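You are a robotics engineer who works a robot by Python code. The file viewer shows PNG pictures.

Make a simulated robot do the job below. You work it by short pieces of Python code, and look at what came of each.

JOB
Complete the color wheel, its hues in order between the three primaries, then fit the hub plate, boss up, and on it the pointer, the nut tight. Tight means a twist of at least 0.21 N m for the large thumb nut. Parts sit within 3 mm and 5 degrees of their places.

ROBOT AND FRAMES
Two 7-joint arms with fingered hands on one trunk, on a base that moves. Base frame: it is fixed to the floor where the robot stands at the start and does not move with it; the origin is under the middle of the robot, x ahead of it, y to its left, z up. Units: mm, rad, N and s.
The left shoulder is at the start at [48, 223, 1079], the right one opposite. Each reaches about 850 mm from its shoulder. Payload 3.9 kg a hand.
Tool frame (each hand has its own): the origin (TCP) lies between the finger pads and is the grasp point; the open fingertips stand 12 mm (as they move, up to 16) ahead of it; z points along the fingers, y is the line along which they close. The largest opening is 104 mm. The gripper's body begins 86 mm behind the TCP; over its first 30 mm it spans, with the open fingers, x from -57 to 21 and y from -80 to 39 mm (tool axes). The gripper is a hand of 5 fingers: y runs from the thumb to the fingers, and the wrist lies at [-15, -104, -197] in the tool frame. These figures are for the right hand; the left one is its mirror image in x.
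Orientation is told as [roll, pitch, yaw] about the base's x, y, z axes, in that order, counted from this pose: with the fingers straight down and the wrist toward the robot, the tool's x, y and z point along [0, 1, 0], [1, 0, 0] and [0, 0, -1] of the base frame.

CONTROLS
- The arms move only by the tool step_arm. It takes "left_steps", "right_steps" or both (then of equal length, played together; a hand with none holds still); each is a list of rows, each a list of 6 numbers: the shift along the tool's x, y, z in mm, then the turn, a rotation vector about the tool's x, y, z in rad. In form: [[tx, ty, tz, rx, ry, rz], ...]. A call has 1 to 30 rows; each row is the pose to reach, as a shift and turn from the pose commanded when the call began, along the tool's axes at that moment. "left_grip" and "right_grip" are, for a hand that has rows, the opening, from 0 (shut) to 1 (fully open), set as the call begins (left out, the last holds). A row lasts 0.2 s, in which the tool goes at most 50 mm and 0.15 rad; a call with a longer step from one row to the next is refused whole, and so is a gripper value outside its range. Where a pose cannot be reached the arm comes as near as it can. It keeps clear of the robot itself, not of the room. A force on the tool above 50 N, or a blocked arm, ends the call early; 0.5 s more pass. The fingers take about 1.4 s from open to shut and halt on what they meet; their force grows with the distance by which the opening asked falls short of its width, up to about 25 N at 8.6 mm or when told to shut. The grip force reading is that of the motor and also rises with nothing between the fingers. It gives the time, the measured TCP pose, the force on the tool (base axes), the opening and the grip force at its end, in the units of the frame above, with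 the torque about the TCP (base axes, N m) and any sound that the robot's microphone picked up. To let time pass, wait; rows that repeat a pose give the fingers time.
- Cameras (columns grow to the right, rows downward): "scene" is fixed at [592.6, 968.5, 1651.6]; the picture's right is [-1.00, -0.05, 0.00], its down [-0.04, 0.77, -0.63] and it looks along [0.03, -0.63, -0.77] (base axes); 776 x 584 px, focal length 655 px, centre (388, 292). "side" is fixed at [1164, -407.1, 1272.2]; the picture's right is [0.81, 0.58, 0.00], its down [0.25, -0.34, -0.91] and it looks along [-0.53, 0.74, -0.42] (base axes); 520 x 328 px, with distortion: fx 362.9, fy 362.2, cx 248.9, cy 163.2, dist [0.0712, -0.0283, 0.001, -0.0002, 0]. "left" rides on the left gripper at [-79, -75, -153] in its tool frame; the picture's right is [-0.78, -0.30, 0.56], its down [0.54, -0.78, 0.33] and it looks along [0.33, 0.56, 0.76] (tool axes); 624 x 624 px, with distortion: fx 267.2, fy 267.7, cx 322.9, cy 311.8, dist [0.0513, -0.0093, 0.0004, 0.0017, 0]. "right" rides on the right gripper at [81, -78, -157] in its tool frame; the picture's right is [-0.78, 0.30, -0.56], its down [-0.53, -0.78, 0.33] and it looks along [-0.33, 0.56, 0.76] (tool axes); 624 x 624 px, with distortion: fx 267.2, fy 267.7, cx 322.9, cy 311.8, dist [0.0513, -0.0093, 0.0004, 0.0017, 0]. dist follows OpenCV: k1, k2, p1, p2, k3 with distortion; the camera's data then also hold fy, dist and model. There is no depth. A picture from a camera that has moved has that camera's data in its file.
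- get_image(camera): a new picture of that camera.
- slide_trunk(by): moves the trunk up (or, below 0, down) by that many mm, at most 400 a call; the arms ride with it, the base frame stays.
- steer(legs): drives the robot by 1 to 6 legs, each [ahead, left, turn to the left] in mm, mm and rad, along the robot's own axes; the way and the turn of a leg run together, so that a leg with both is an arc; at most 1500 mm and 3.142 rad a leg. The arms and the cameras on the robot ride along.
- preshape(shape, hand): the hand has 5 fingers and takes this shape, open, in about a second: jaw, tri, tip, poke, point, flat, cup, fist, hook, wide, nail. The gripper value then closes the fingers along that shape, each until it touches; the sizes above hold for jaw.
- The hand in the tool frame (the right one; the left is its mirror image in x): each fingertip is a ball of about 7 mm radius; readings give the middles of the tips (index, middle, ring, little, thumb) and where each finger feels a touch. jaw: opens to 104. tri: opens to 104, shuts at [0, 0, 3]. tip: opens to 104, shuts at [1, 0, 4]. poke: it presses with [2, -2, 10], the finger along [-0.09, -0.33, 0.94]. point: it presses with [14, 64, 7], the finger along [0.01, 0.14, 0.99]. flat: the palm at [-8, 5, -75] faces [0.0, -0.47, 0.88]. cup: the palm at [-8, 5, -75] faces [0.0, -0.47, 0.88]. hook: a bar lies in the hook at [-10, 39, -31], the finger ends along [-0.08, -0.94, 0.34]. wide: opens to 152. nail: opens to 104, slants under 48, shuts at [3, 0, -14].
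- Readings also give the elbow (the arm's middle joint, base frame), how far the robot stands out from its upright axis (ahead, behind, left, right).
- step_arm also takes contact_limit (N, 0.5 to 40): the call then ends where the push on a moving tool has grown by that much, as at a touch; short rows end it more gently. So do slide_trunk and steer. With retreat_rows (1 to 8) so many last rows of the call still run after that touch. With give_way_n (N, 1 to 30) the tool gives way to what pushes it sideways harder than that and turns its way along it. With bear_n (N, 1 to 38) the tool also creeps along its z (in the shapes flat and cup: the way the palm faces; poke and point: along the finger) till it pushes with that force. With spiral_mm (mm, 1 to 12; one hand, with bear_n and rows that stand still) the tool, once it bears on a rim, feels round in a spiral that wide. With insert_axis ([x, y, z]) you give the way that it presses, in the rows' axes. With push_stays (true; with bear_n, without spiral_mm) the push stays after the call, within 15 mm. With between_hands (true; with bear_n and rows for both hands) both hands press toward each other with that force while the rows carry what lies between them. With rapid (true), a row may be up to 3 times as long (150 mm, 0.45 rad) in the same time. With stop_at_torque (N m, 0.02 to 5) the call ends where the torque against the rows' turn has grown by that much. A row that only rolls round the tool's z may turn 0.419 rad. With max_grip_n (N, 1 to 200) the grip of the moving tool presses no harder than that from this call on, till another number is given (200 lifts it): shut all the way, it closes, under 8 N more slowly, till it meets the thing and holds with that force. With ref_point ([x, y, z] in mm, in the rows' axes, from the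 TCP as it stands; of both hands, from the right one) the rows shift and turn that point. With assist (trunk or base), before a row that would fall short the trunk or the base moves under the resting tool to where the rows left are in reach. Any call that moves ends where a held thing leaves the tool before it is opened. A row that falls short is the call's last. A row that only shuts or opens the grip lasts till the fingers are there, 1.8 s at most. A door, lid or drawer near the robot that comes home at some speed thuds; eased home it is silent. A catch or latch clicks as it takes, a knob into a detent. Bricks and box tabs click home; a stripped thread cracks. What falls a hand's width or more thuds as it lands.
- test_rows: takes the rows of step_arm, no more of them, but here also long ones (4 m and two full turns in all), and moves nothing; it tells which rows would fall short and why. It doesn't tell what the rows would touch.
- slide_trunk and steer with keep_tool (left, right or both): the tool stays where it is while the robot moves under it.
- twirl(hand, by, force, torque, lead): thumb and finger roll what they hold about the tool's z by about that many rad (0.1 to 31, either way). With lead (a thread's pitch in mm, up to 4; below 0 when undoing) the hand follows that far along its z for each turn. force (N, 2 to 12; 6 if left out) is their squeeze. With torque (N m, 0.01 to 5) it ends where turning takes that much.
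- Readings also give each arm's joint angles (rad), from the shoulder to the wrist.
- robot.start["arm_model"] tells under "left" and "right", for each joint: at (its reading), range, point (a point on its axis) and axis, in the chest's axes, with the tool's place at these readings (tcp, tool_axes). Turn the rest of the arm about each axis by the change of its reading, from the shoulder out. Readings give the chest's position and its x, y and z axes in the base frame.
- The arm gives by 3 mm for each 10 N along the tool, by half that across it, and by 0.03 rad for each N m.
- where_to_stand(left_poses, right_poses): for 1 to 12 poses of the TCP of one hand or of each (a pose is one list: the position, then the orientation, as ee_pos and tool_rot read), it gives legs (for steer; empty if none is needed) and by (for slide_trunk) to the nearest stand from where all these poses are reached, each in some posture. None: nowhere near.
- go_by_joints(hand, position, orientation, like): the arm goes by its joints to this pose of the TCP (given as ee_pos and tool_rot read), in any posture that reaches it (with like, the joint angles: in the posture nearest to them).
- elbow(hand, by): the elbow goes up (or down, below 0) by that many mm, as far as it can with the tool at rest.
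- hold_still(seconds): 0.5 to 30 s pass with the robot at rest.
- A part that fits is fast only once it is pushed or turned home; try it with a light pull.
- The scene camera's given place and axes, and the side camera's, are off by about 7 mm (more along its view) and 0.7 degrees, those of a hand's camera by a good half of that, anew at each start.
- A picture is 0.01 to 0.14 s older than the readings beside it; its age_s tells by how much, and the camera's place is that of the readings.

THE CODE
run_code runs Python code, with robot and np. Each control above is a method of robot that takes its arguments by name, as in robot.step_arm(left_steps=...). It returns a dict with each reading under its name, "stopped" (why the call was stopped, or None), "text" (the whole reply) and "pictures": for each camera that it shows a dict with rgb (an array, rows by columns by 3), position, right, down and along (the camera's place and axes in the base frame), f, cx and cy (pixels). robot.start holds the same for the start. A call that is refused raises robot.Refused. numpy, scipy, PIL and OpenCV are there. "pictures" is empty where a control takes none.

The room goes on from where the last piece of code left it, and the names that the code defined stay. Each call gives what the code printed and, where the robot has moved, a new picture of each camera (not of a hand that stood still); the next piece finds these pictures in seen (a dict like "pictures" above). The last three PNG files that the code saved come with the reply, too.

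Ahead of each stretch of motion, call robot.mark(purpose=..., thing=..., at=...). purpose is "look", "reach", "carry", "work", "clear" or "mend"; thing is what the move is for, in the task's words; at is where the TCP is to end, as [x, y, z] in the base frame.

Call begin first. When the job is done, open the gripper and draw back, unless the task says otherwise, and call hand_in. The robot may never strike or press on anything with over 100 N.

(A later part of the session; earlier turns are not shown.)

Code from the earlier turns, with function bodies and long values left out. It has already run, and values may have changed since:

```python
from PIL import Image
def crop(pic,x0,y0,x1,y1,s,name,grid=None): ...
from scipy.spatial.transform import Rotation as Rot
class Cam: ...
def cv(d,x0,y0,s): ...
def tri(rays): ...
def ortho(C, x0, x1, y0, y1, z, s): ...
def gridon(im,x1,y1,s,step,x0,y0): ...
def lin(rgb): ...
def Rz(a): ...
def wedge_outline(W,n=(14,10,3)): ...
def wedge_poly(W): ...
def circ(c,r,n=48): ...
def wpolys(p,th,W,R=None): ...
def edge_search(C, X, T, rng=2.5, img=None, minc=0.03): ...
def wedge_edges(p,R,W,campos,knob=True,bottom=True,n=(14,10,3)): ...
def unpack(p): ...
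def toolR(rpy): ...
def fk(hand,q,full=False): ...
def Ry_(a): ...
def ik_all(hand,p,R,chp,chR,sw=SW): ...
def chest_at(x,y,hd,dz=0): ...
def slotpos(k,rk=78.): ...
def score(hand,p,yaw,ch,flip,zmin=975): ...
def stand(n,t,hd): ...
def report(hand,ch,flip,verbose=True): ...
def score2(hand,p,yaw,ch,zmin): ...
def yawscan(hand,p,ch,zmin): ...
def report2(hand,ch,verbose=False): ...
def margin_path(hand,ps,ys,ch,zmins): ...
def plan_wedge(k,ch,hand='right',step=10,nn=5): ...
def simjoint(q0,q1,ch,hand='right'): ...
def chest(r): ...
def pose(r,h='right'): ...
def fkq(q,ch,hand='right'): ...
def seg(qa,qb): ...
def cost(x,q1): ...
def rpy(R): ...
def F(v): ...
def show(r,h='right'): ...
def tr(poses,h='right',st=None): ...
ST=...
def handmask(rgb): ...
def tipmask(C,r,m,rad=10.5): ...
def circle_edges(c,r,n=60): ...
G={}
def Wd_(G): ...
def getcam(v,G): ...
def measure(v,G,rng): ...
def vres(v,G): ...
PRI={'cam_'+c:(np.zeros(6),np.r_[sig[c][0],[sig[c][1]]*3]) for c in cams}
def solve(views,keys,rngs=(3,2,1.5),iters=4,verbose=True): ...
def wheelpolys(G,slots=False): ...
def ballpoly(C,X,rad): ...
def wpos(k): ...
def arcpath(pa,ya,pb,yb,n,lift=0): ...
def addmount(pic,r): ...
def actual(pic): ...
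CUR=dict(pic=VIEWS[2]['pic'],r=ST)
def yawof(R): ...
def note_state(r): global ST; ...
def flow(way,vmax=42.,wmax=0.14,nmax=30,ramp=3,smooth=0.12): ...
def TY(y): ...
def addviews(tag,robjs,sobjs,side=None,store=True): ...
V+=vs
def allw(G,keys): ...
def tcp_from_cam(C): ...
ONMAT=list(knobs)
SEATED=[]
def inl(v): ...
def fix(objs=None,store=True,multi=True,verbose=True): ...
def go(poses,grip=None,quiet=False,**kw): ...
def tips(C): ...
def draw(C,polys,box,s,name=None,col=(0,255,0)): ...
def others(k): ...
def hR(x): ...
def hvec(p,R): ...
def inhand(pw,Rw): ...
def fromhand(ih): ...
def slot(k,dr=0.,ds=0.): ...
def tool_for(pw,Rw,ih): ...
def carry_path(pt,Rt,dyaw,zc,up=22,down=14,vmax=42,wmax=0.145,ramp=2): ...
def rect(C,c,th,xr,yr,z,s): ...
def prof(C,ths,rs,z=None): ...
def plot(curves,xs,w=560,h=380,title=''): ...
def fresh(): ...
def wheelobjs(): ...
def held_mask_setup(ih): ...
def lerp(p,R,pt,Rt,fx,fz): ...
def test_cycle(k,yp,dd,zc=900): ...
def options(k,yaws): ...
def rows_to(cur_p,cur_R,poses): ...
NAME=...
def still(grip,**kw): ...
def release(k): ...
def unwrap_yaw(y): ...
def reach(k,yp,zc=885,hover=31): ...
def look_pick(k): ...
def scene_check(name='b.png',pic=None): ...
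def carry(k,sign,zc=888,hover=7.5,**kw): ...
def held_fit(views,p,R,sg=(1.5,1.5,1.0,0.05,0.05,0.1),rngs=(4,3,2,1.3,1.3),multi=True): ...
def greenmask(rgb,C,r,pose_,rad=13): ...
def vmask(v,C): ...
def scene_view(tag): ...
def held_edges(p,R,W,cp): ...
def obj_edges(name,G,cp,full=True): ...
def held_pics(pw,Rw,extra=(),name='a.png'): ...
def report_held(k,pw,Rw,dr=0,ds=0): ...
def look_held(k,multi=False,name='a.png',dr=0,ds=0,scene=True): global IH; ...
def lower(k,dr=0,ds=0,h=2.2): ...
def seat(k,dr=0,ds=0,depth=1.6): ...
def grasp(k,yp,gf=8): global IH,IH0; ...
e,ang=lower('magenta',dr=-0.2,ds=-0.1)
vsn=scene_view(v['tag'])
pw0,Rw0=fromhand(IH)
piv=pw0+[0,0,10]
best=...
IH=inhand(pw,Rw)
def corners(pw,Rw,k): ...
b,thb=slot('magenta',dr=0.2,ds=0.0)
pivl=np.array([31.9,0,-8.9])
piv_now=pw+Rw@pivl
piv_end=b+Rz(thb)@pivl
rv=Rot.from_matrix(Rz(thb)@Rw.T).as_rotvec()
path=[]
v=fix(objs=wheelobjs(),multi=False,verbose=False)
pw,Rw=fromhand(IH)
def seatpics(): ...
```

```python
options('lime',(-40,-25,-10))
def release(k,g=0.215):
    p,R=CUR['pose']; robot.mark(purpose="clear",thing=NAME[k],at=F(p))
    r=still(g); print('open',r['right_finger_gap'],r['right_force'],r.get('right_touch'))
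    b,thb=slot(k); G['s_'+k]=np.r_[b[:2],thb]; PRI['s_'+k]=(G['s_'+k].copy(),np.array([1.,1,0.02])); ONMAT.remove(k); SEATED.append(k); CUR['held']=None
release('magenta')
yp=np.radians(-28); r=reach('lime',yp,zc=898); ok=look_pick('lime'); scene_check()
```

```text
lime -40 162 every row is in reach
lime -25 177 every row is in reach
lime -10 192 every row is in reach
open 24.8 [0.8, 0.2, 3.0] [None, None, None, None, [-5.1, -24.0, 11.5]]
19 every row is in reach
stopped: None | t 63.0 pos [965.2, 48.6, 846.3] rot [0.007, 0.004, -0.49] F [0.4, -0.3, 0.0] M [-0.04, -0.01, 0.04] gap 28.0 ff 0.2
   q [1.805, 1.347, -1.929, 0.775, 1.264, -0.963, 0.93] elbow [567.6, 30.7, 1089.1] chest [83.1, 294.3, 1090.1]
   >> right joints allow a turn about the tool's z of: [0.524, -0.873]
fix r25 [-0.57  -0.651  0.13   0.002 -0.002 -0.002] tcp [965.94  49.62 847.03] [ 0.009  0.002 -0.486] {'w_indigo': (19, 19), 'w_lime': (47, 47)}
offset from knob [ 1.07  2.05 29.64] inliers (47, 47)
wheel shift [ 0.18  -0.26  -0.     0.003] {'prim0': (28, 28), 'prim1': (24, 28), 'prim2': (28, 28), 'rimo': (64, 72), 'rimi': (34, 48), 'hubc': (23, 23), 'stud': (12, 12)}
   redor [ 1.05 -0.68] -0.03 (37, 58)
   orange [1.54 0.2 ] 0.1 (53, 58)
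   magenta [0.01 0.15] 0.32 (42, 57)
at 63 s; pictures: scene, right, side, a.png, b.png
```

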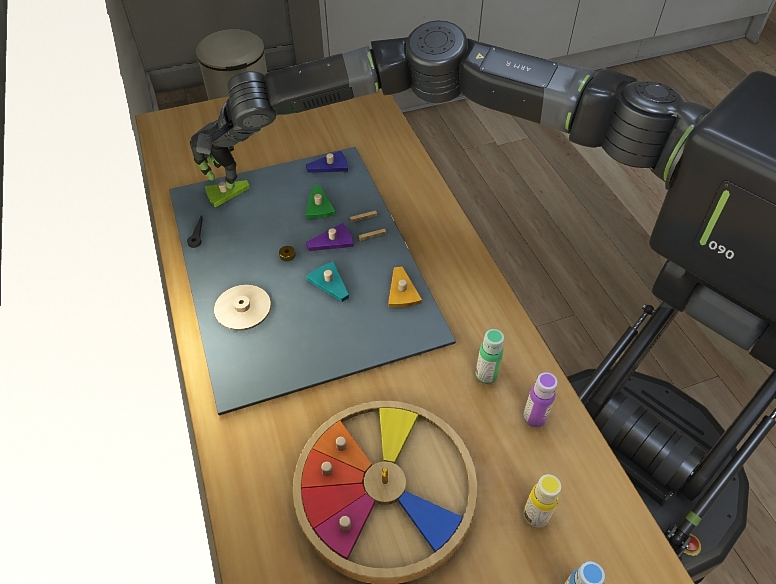

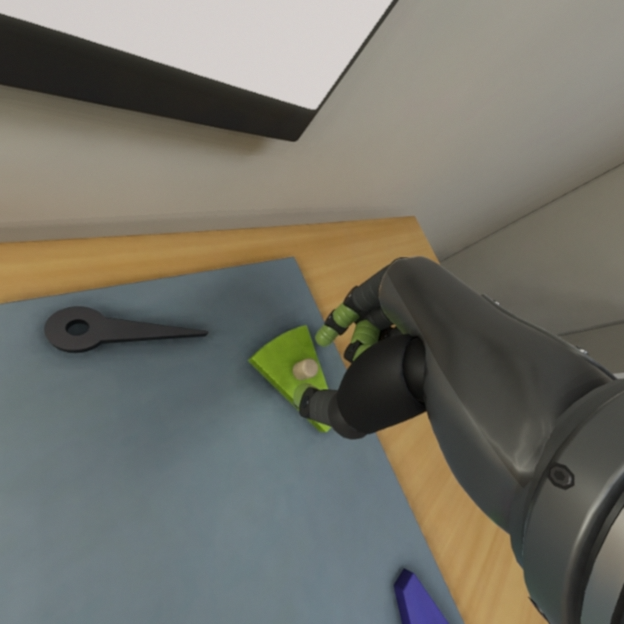

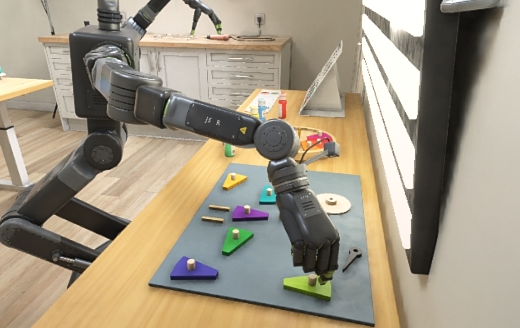

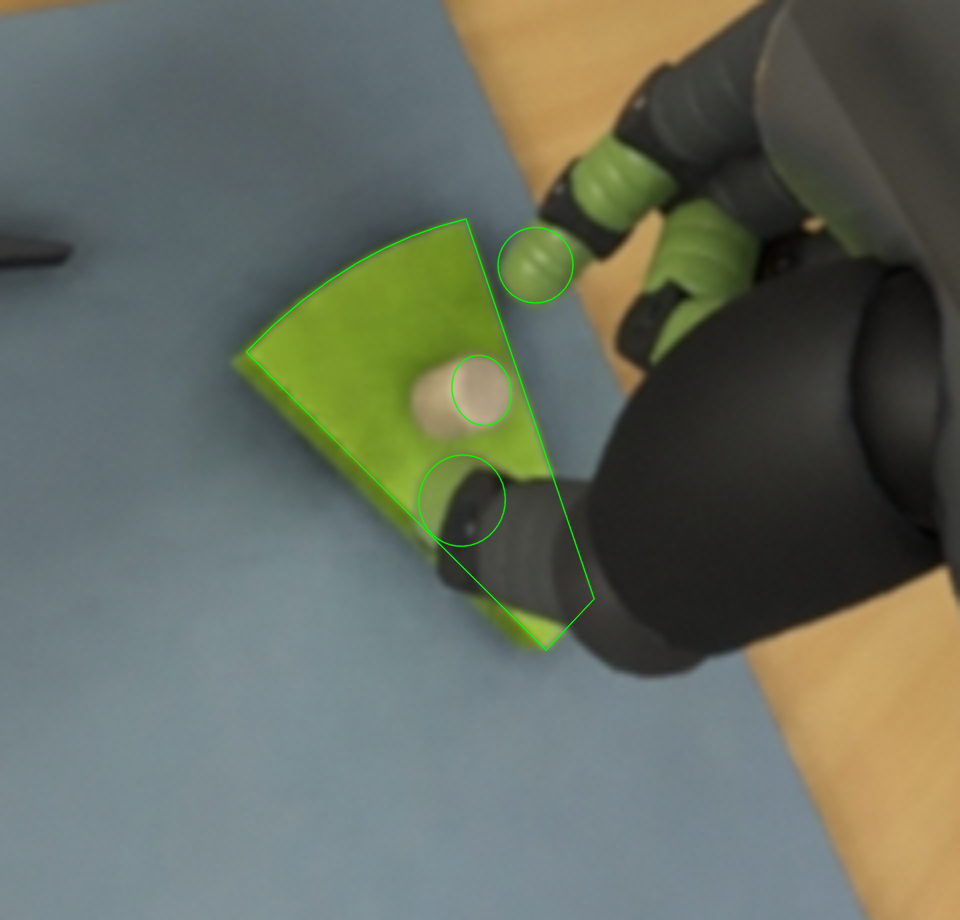

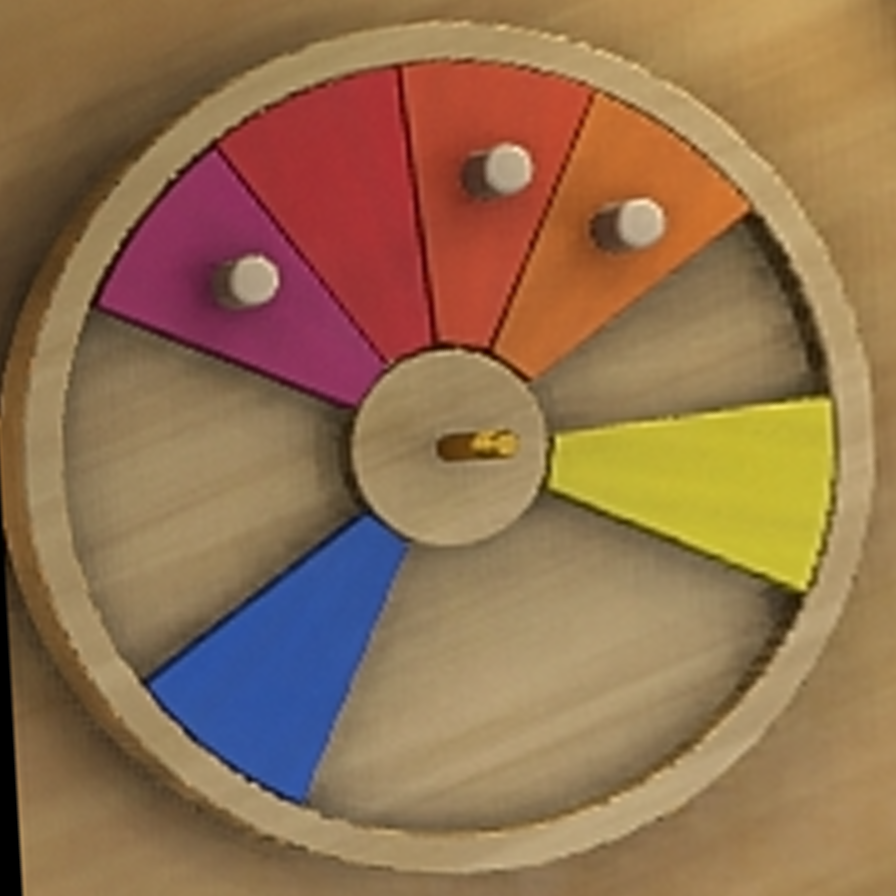

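```python
if grasp('lime',yp): e,ang=carry('lime',+1,zc=890)
```

```text
held [964.76   47.676 817.523  -0.     -0.      0.537] sd [0.071 0.139 0.231 0.001 0.001 0.004] [(66, 78)]
at knob, err [-0.31 -0.15  0.56] (39, 43) None
pinch 11.1 8.6 [0.5, 0.3, 0.7] [[1.5, 6.8, 4.0], None, None, None, [0.7, -7.0, 3.8]]
held [963.63   46.91  817.585  -0.     -0.      0.568] sd [0.088 0.155 0.331 0.001 0.001 0.002] [(62, 63)]
IH0 [ 1.14  0.12 15.85] [-1.23 -0.66  0.2 ] 1.6
27 172 every row is in reach
stopped: None | t 72.2 pos [578.4, 557.3, 860.9] rot [0.001, 0.0, 3.005] F [0.7, 0.3, -0.6] M [0.01, 0.03, 0.01] gap 9.9 ff 7.8
   q [1.74, 0.6, -1.751, 1.094, 2.316, -1.543, -1.735] elbow [587.5, 266.9, 1093.1] chest [82.4, 297.8, 1089.7]
   >> right_touch: [[1.4, 7.9, 3.9], -, -, -, [-0.7, -7.1, 3.1]]
   >> right joints allow a turn about the tool's z of: [1.396, -1.396]
fix [578.35 556.41 860.59] [-0.859 -0.278 -0.568  0.002  0.001  0.005] 156 228
held [578.587 555.787 845.443   0.004   0.008  -2.183] sd [0.094 0.12  0.27  0.007 0.007 0.003] [(57, 66), (9, 9)]
IH [ 0.49 -0.36 15.15] dIH [-0.64 -0.48 -0.7 ] [-0.41 -0.53 -2.39] | err radial,side,z [-1.52  1.96 14.48] tilt,tilt,yaw deg [-0.47 -0.1   2.15]
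at 72 s; pictures: scene, right, side, a.png
```

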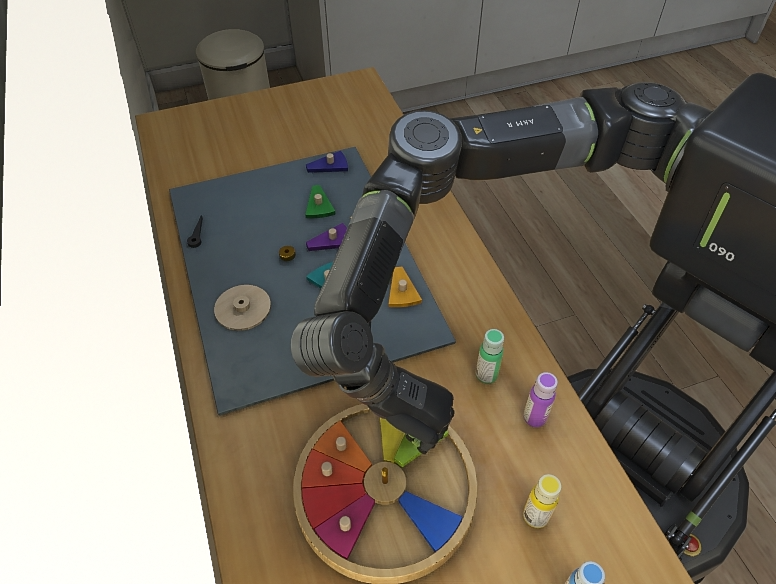

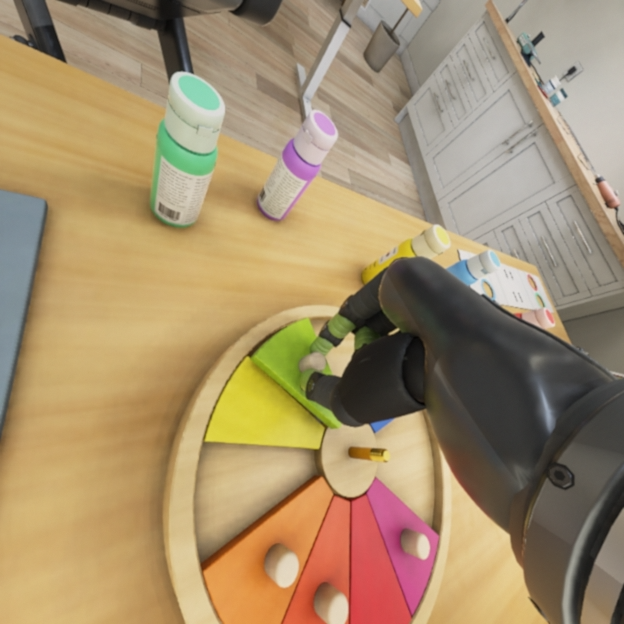

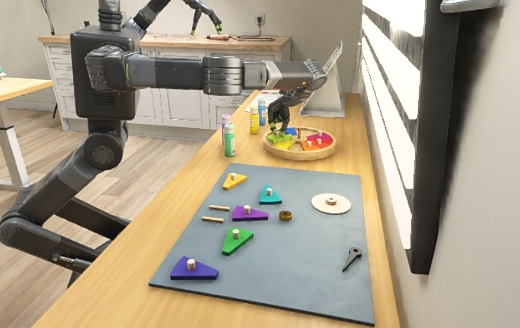

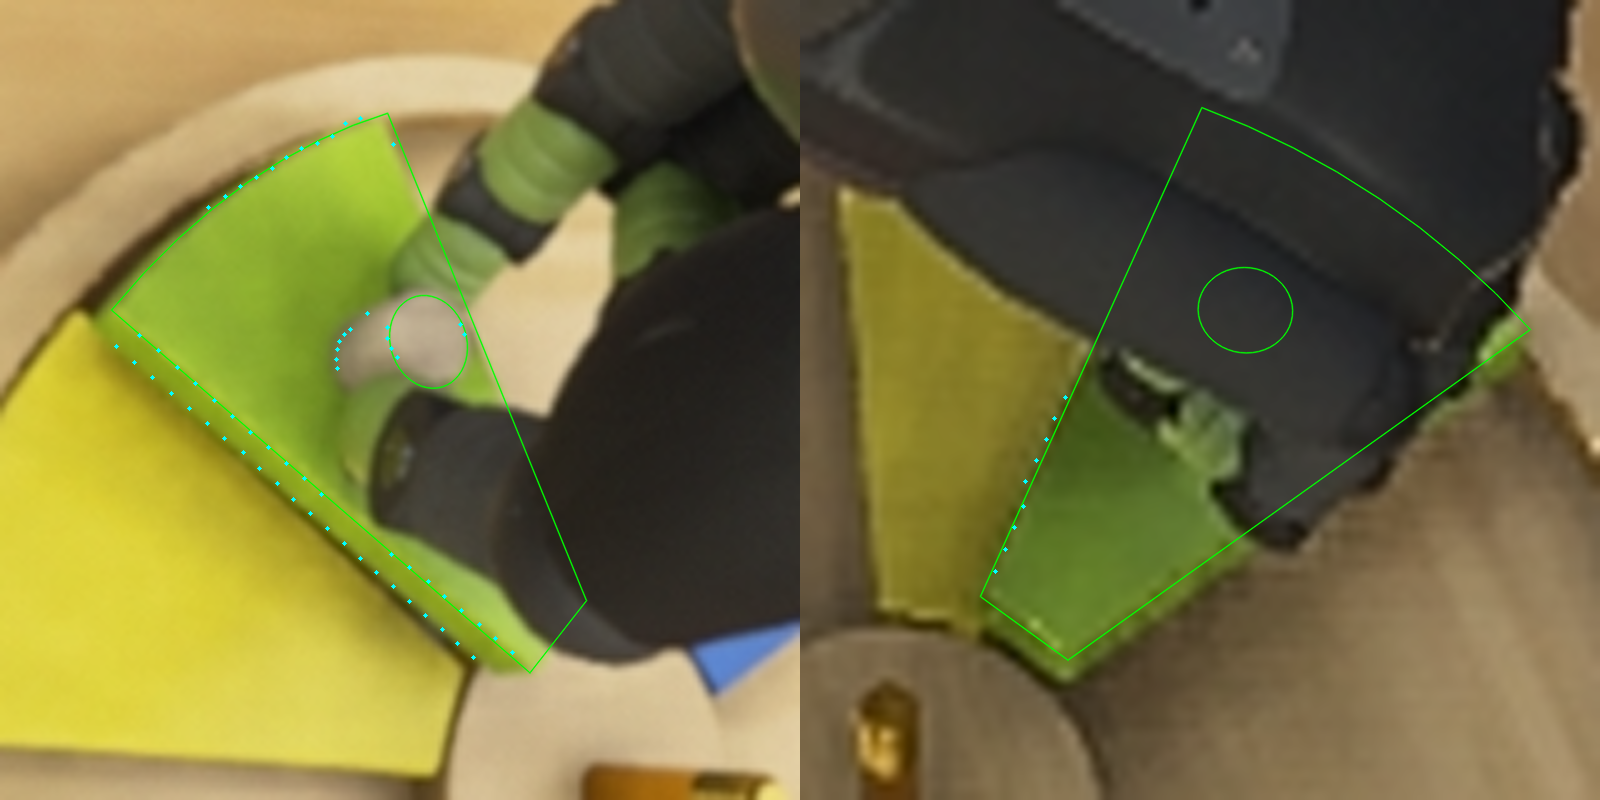

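```python
def held_edges(p,R,W,cp):
    P,N=wedge_outline(W,(22,16,7)); T=np.c_[-N[:,1],N[:,0],N[:,2]]; cl=(cp-p)@R
    facing=np.einsum('ij,ij->i',N,cl-P)/np.linalg.norm(cl-P,axis=1); f=267. if np.linalg.norm(cl)<500 else 655.
    sep=facing*W['h']*f/np.linalg.norm(cl)
    v=cl-P; s=np.clip(-(P[:,0]*v[:,0]+P[:,1]*v[:,1])/(v[:,0]**2+v[:,1]**2),0,(W['hk']+2)/v[:,2]); q=P+v*s[:,None]; free=np.hypot(q[:,0],q[:,1])>W['a']+3
    X=[P,P-[0,0,W['h']]];TT=[T,T];vis=[free&((sep<0.4)|(sep>2.2)),sep>1.1]
    a=np.linspace(0,2*np.pi,28,endpoint=False); d=np.c_[np.cos(a),np.sin(a),0*a]; t=np.c_[-d[:,1],d[:,0],d[:,2]]; u=d@cl/np.linalg.norm(cl[:2])
    X+=[d*W['a']+[0,0,W['hk']],d*W['a']];TT+=[t,t];vis+=[(u<0.1)|((u>0.6)&(f<300)),u>0.3]
    e=np.array([-cl[1],cl[0],0]);e/=np.linalg.norm(e)
    X.append(np.array([sg*e*W['a']+[0,0,W['hk']*f_] for sg in(1,-1) for f_ in (0.2,0.4,0.6,0.8)]));TT.append(np.tile([0,0,1.],(8,1)));vis.append(np.ones(8,bool))
    return p+np.vstack(X)@R.T,np.vstack(TT)@R.T,np.concatenate(vis)
def look_held(k,multi=False,name='a.png',dr=0,ds=0,scene=True):
    global IH
    CUR['held']=IH; v=fix(objs=wheelobjs(),multi=multi,verbose=False); key='v_'+v['tag']; sk=['s_'+j for j in SEATED if 's_'+j in v['M']]
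    for s in sk: PRI[s]=(G[s].copy(),np.array([0.5,0.5,0.01]))
    solve([v],[key]+sk,rngs=(1.5,1.3),iters=2,verbose=False); CUR['pose']=tcp_from_cam(getcam(v,G))
    i=inl(v); print('fix',CUR['pose'][0].round(2),G[key].round(3),i)
    vs=[v]+([scene_view(v['tag'])] if scene else [])
    pw,Rw=held_fit(vs,*fromhand(IH),sg=(1.5,1.5,0.6,0.012,0.012,0.12) if multi else (0.7,0.7,0.3,0.006,0.006,0.03),rngs=(3,2,1.3) if multi else (2,1.3),multi=multi); IH=inhand(pw,Rw); CUR['held']=IH
    held_pics(pw,Rw,name=name); return report_held(k,pw,Rw,dr,ds)
def seated_report():
    for k in SEATED:
        b,thb=slot(k); x=G['s_'+k]; print('  ',k,(Rz(-thb)@np.r_[x[:2]-b[:2],0])[:2].round(2),np.degrees(x[2]-thb).round(2))
e,ang=look_held('lime',multi=True); seated_report()
C=getcam(CUR['view'],G); draw(C,wheelpolys(G)+allw(G,['s_'+j for j in SEATED]),(150,290,470,624),3.5,'b.png');
```

```text
fix [578.23 556.81 859.98] [-1.553  0.39   0.04   0.004  0.004  0.005] {'s_redor': (21, 29), 's_orange': (35, 42), 's_magenta': (40, 53), 'prim0': (14, 14), 'prim1': (10, 24), 'rimo': (26, 34), 'rimi': (12, 21), 'hubc': (11, 11), 'stud': (11, 11)}
held [578.913 555.745 846.415   0.015   0.018  -2.186] sd [0.078 0.087 0.202 0.007 0.007 0.003] [(54, 65), (22, 27)]
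IH [ 0.92 -0.91 13.56] dIH [-0.22 -1.03 -2.28] [-0.89 -0.97 -2.21] | err radial,side,z [-1.71  2.1  15.45] tilt,tilt,yaw deg [-1.35  0.06  1.97]
   redor [ 0.58 -1.38] -0.23
   orange [ 1.15 -0.09] 0.34
   magenta [ 0.22 -0.12] 0.19
at 72 s; pictures: a.png, b.png
```

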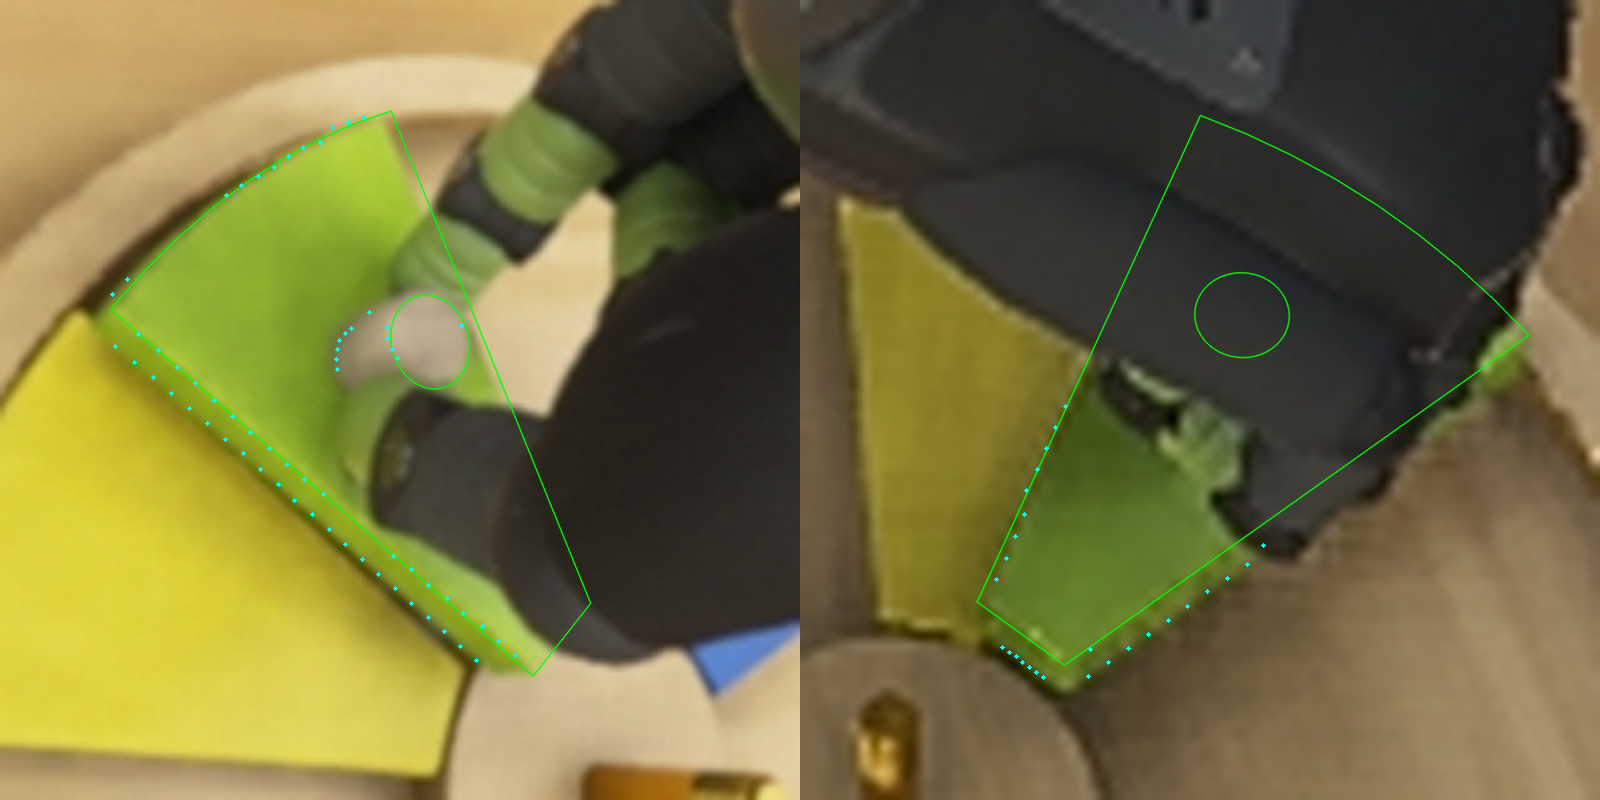

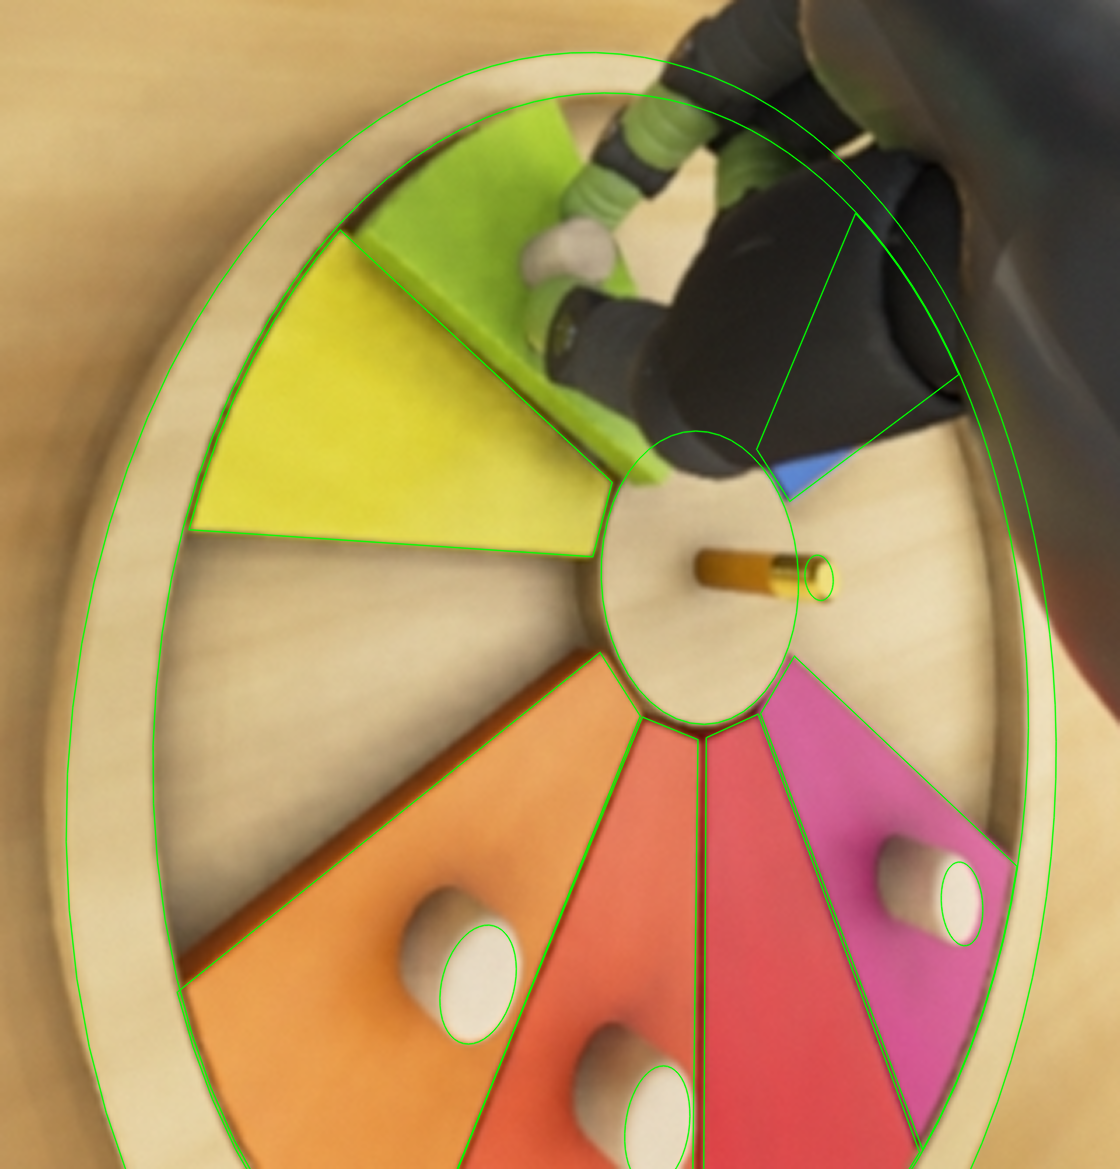

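```python
e,ang=lower('lime',dr=0.2,ds=0.1,h=2.8)
C=getcam(CUR['view'],G); seatpics()
```

```text
lower None [0.2, 1.3, 0.1] 8.1
fix [575.48 557.19 855.38] [-0.636  0.357  0.267  0.006  0.005  0.005] {'s_redor': (23, 28), 's_orange': (32, 41), 's_magenta': (39, 54), 'prim0': (14, 14), 'prim1': (10, 24), 'rimo': (27, 32), 'rimi': (11, 19), 'hubc': (9, 10), 'stud': (12, 12)}
held [576.185 555.27  841.931   0.001   0.001  -2.277] sd [0.071 0.08  0.172 0.005 0.005 0.003] [(40, 54), (26, 27)]
IH [ 1.51 -0.84 13.49] dIH [ 0.37 -0.96 -2.35] [-0.93 -1.19  1.28] | err radial,side,z [ 0.13  0.32 10.96] tilt,tilt,yaw deg [-0.07 -0.01 -3.27]
at 73 s; pictures: scene, right, side, a.png, b.png
```

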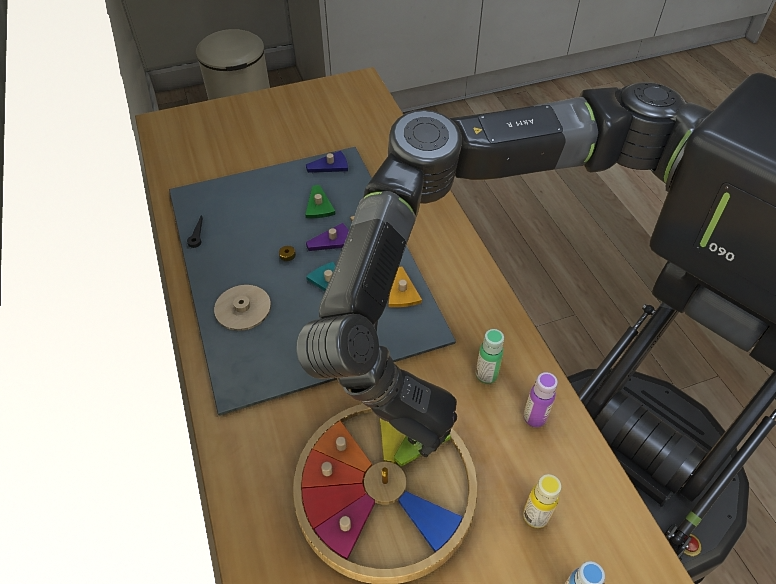

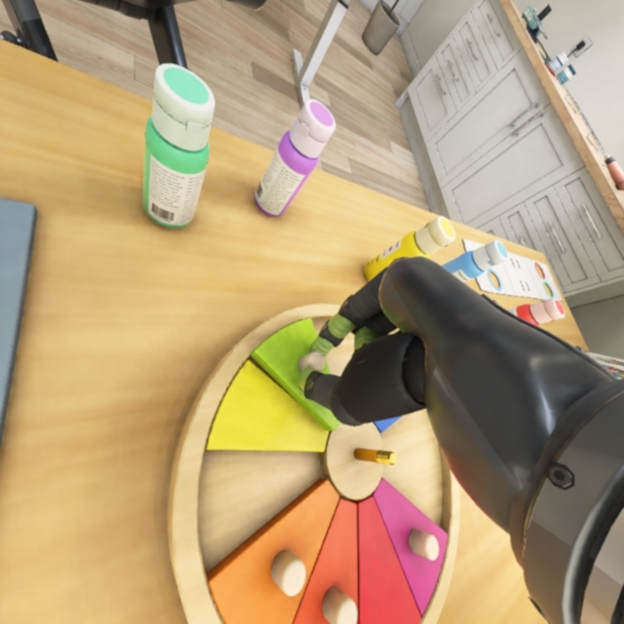

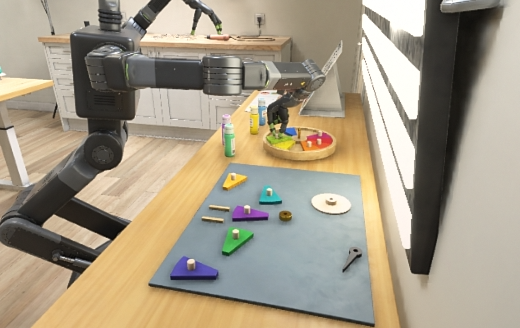

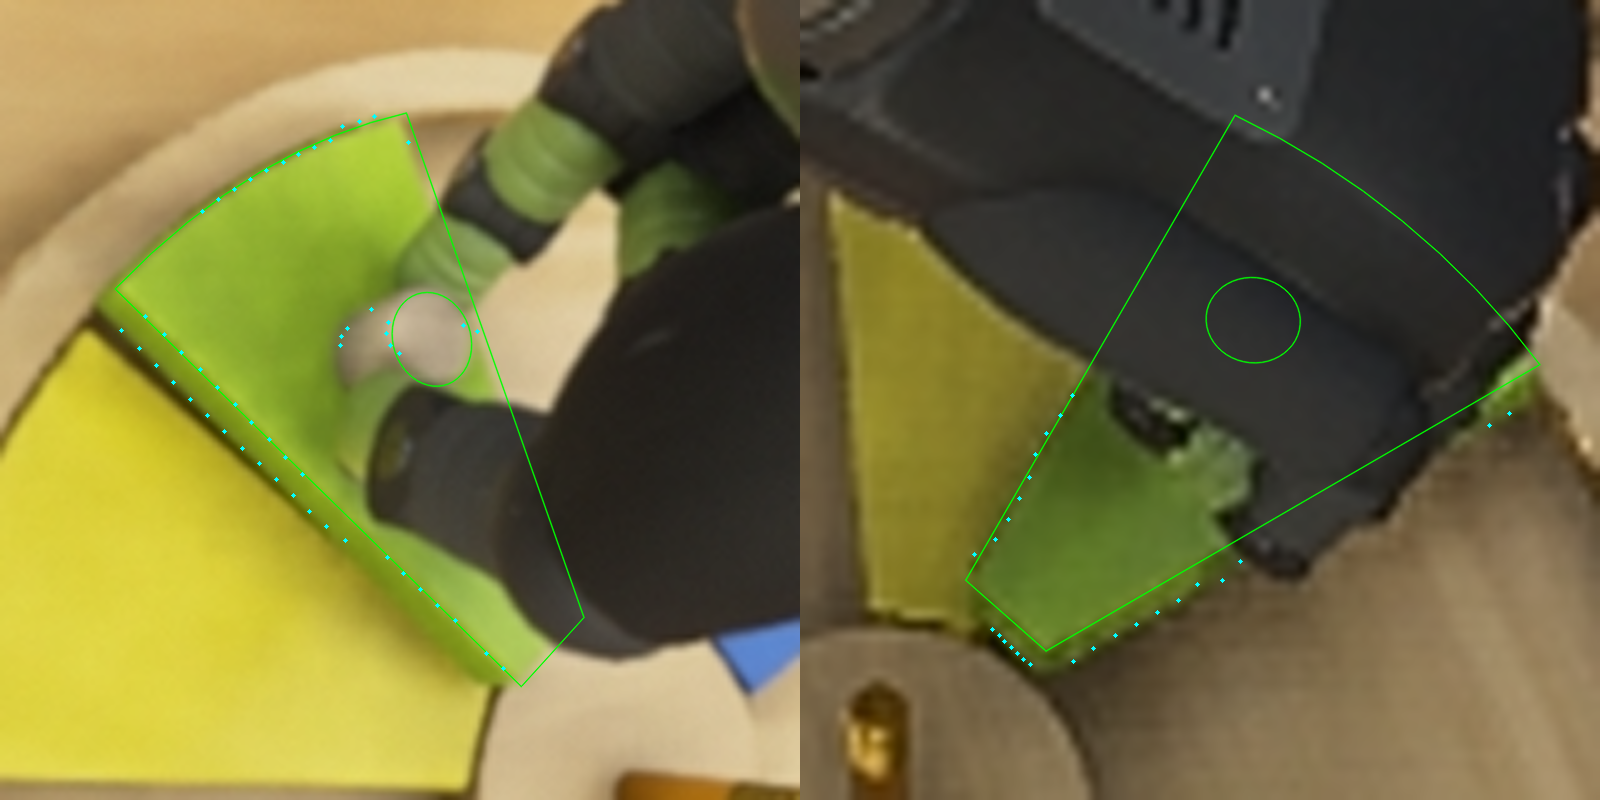

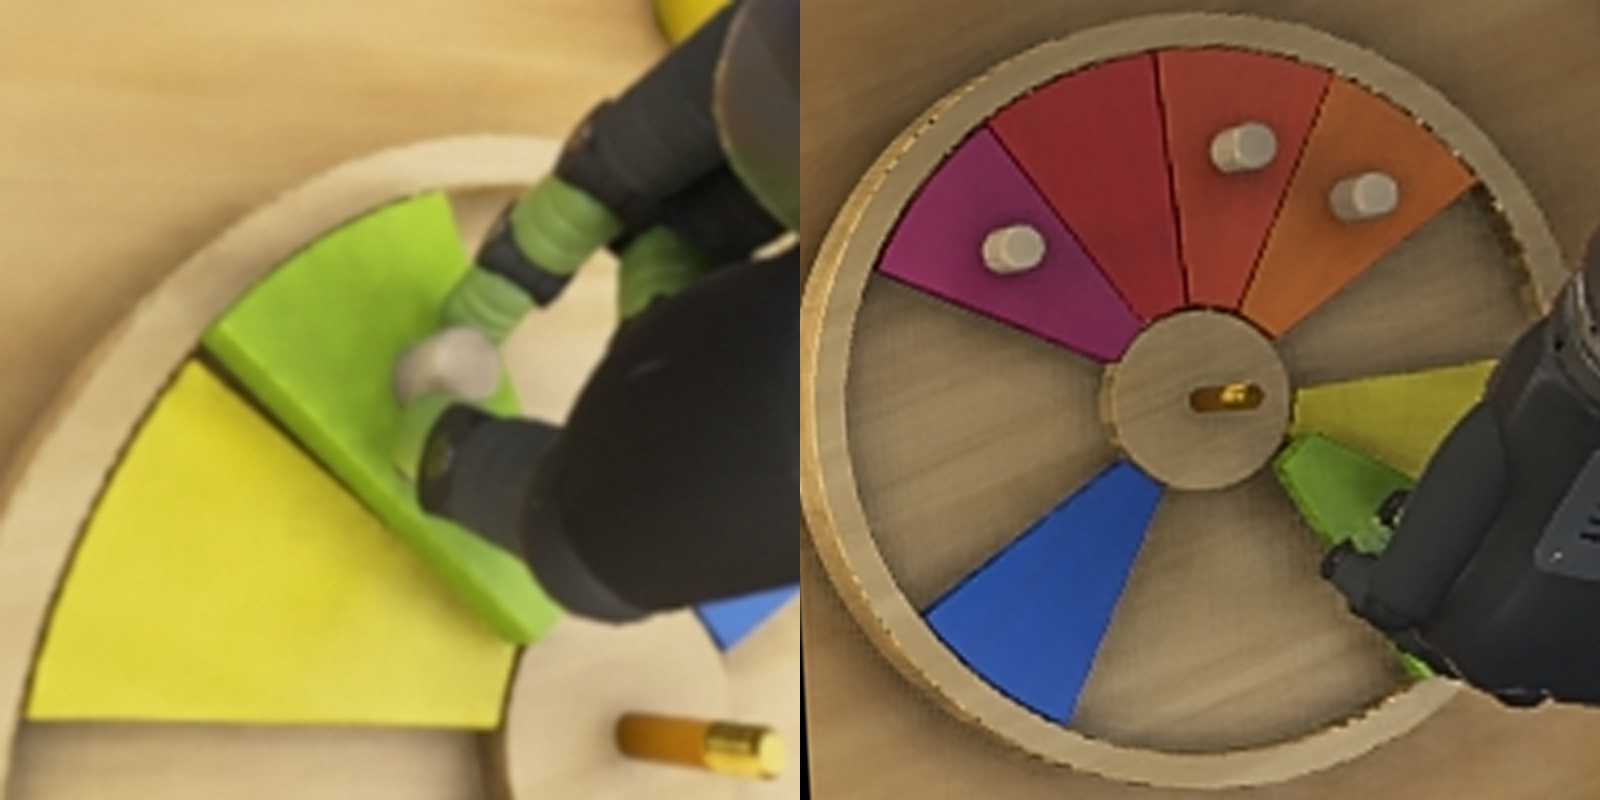

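```python
print(ST['right_fingertips'],ST.get('right_touch'),ST['right_finger_gap'],ST['right_finger_force'])
for w in V[-6:]: print(w['tag'],w['r']['right_fingertips'][0],w['r']['right_fingertips'][4],w['r'].get('right_touch'),w['r']['right_finger_gap'],w['r']['right_finger_force'])
b,thb=slot('lime',0.2,0.0); pt,Rt=tool_for(b+[0,0,8.9+2.6],Rz(thb),IH); p,R=CUR['pose']
r=go(lerp(p,R,pt,Rt,(0.5,1),(1,1)),contact_limit=3,quiet=True); print(r['stopped'],r['right_force'],r['right_finger_force'],r['right_fingertips'][::4],r.get('right_touch'))
e,ang=look_held('lime',dr=0.2,multi=True); seatpics()
```

```text
[[0.7, 12.0, 3.7], [-8.9, -0.9, -57.9], [-24.9, -5.3, -65.1], [-36.9, -4.9, -70.5], [1.4, -12.7, 3.2]] [[0.5, 7.3, 4.1], None, None, None, [0.7, -7.4, 2.5]] 9.7 8.1
r25 [0.8, 22.3, 3.7] [-0.4, -23.1, 3.2] None 28.0 0.2
r26 [0.8, 22.3, 3.7] [-0.4, -23.1, 3.2] None 28.0 0.0
r27 [0.7, 12.0, 3.7] [0.3, -13.3, 3.4] [[1.5, 6.8, 4.0], None, None, None, [0.7, -7.0, 3.8]] 11.1 8.6
r28 [0.7, 12.0, 3.7] [-0.9, -11.8, 3.3] [[1.4, 7.9, 3.9], None, None, None, [-0.7, -7.1, 3.1]] 9.9 7.8
r29 [0.7, 12.0, 3.7] [-0.9, -11.8, 3.3] [[1.4, 7.9, 3.9], None, None, None, [-0.7, -7.1, 3.1]] 9.9 7.8
r30 [0.7, 12.0, 3.7] [1.4, -12.7, 3.2] [[0.5, 7.3, 4.1], None, None, None, [0.7, -7.4, 2.5]] 9.7 8.1
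None [0.7, -0.3, -1.2] 7.7 [[0.7, 12.0, 3.7], [1.4, -12.7, 3.2]] [[1.4, 6.8, 3.7], None, None, None, [1.6, -7.8, 3.0]]
fix [574.64 557.49 855.36] [-2.249  1.474  1.378  0.004  0.005 -0.001] {'s_redor': (24, 28), 's_orange': (33, 39), 's_magenta': (37, 57), 'prim0': (14, 14), 'prim1': (14, 22), 'rimo': (27, 30), 'rimi': (11, 19), 'hubc': (12, 12), 'stud': (12, 12)}
held [575.572 555.66  841.531   0.007  -0.014  -2.237] sd [0.079 0.079 0.208 0.006 0.006 0.003] [(60, 66), (18, 22)]
IH [ 1.51 -0.89 13.87] dIH [ 0.37 -1.01 -1.97] [-0.38 -1.41  2.43] | err radial,side,z [ 0.07 -0.23 10.57] tilt,tilt,yaw deg [ 0.4   0.8  -0.96]
at 74 s; pictures: scene, right, side, a.png, b.png
```

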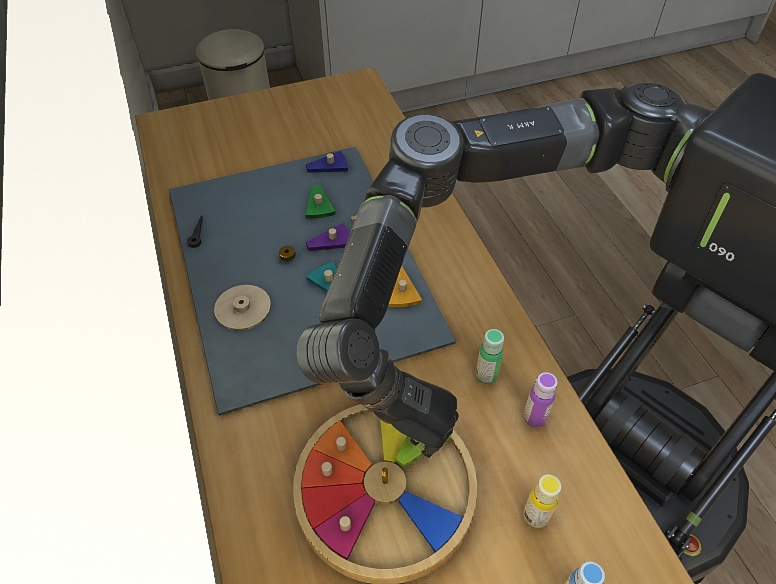

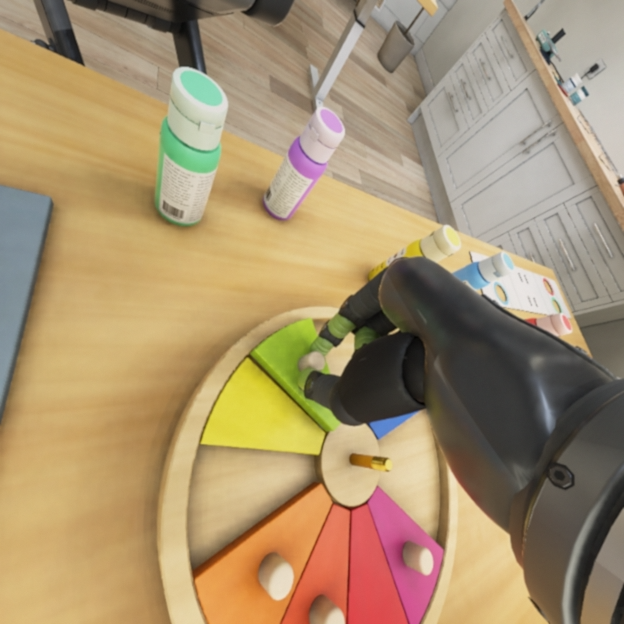

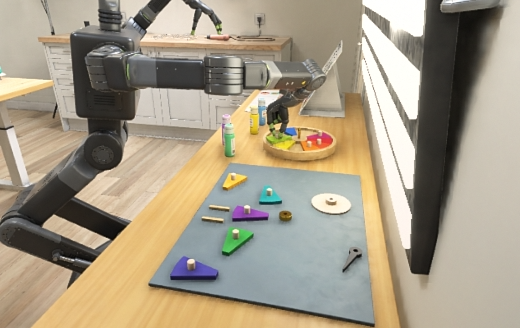

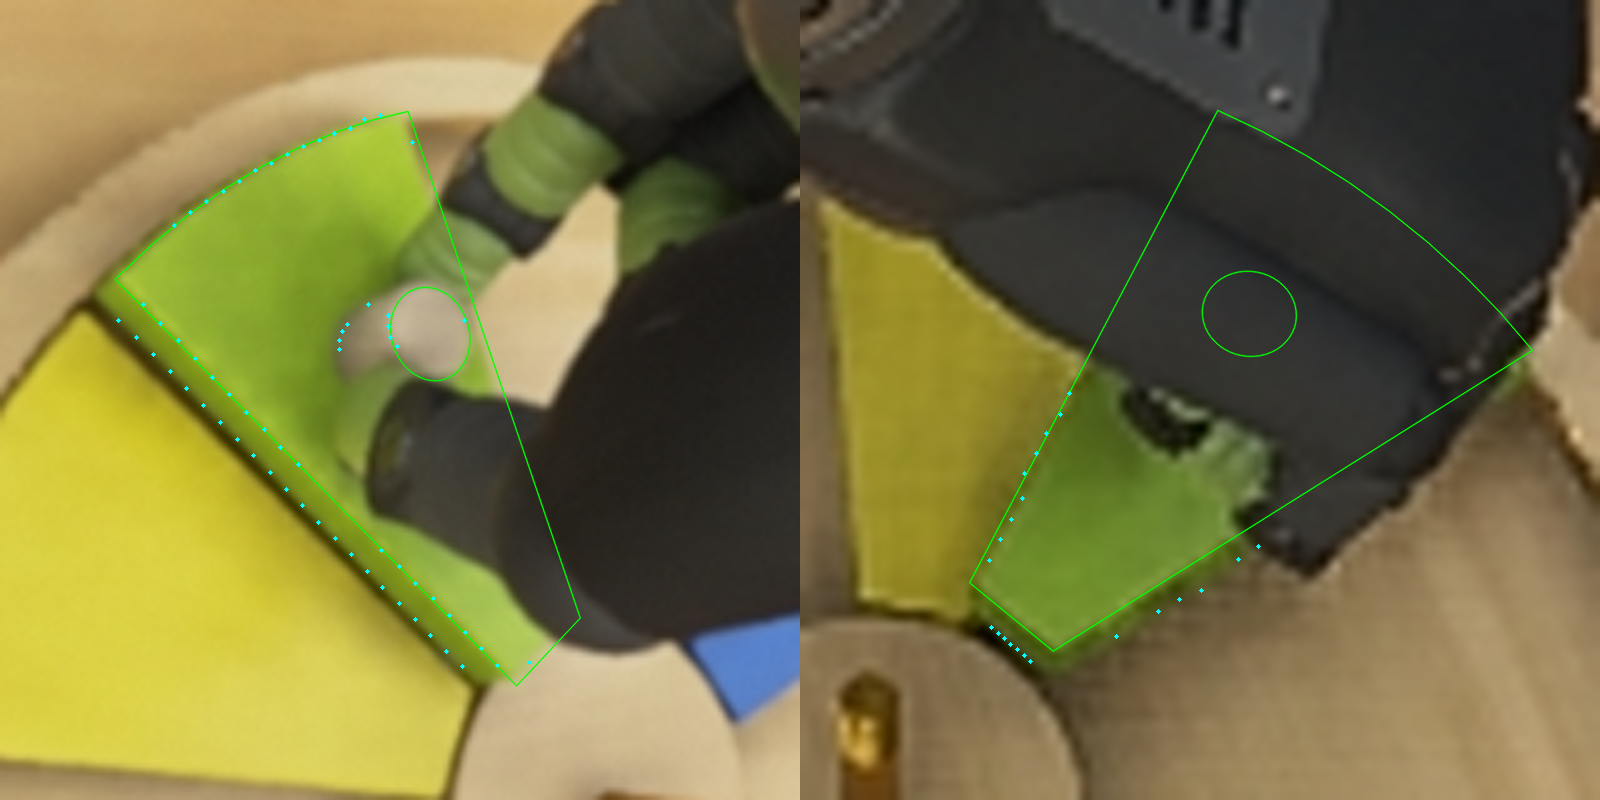

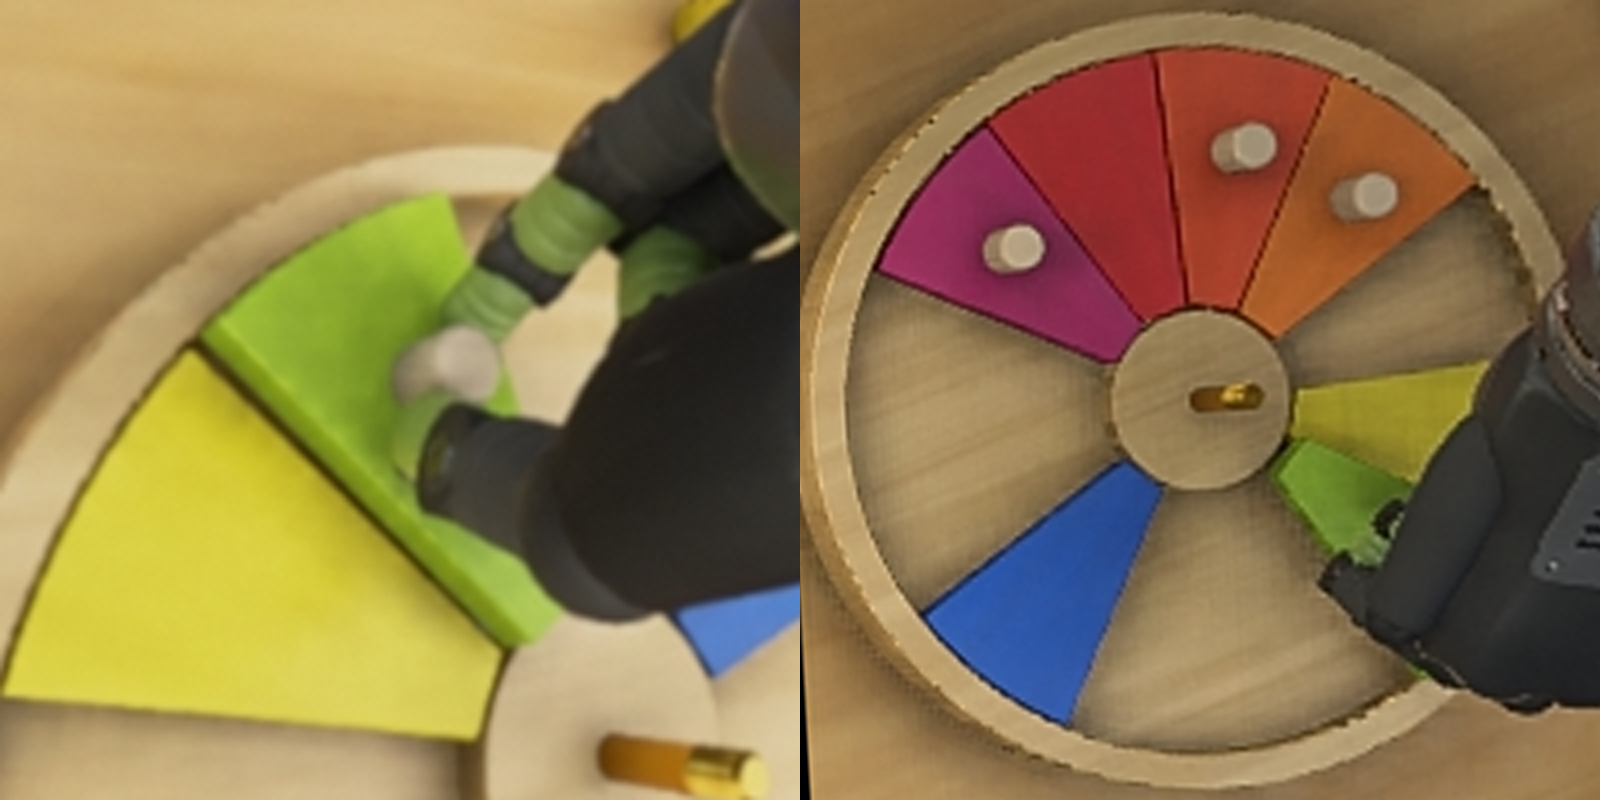

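```python
r=seat('lime',dr=0.2,ds=-0.1,depth=0.8)
```

```text
seat None [0.5, -0.9, 0.9] [-0.05, -0.02, 0.05] 8.0 height over seat 0.22
IH [ 1.51 -0.89 13.87] dIH [ 0.37 -1.01 -1.97] [-0.38 -1.41  2.43] | err radial,side,z [-0.24  0.76  0.22] tilt,tilt,yaw deg [-0.1   0.24 -0.3 ]
at 76 s; pictures: scene, right, side, b.png
```

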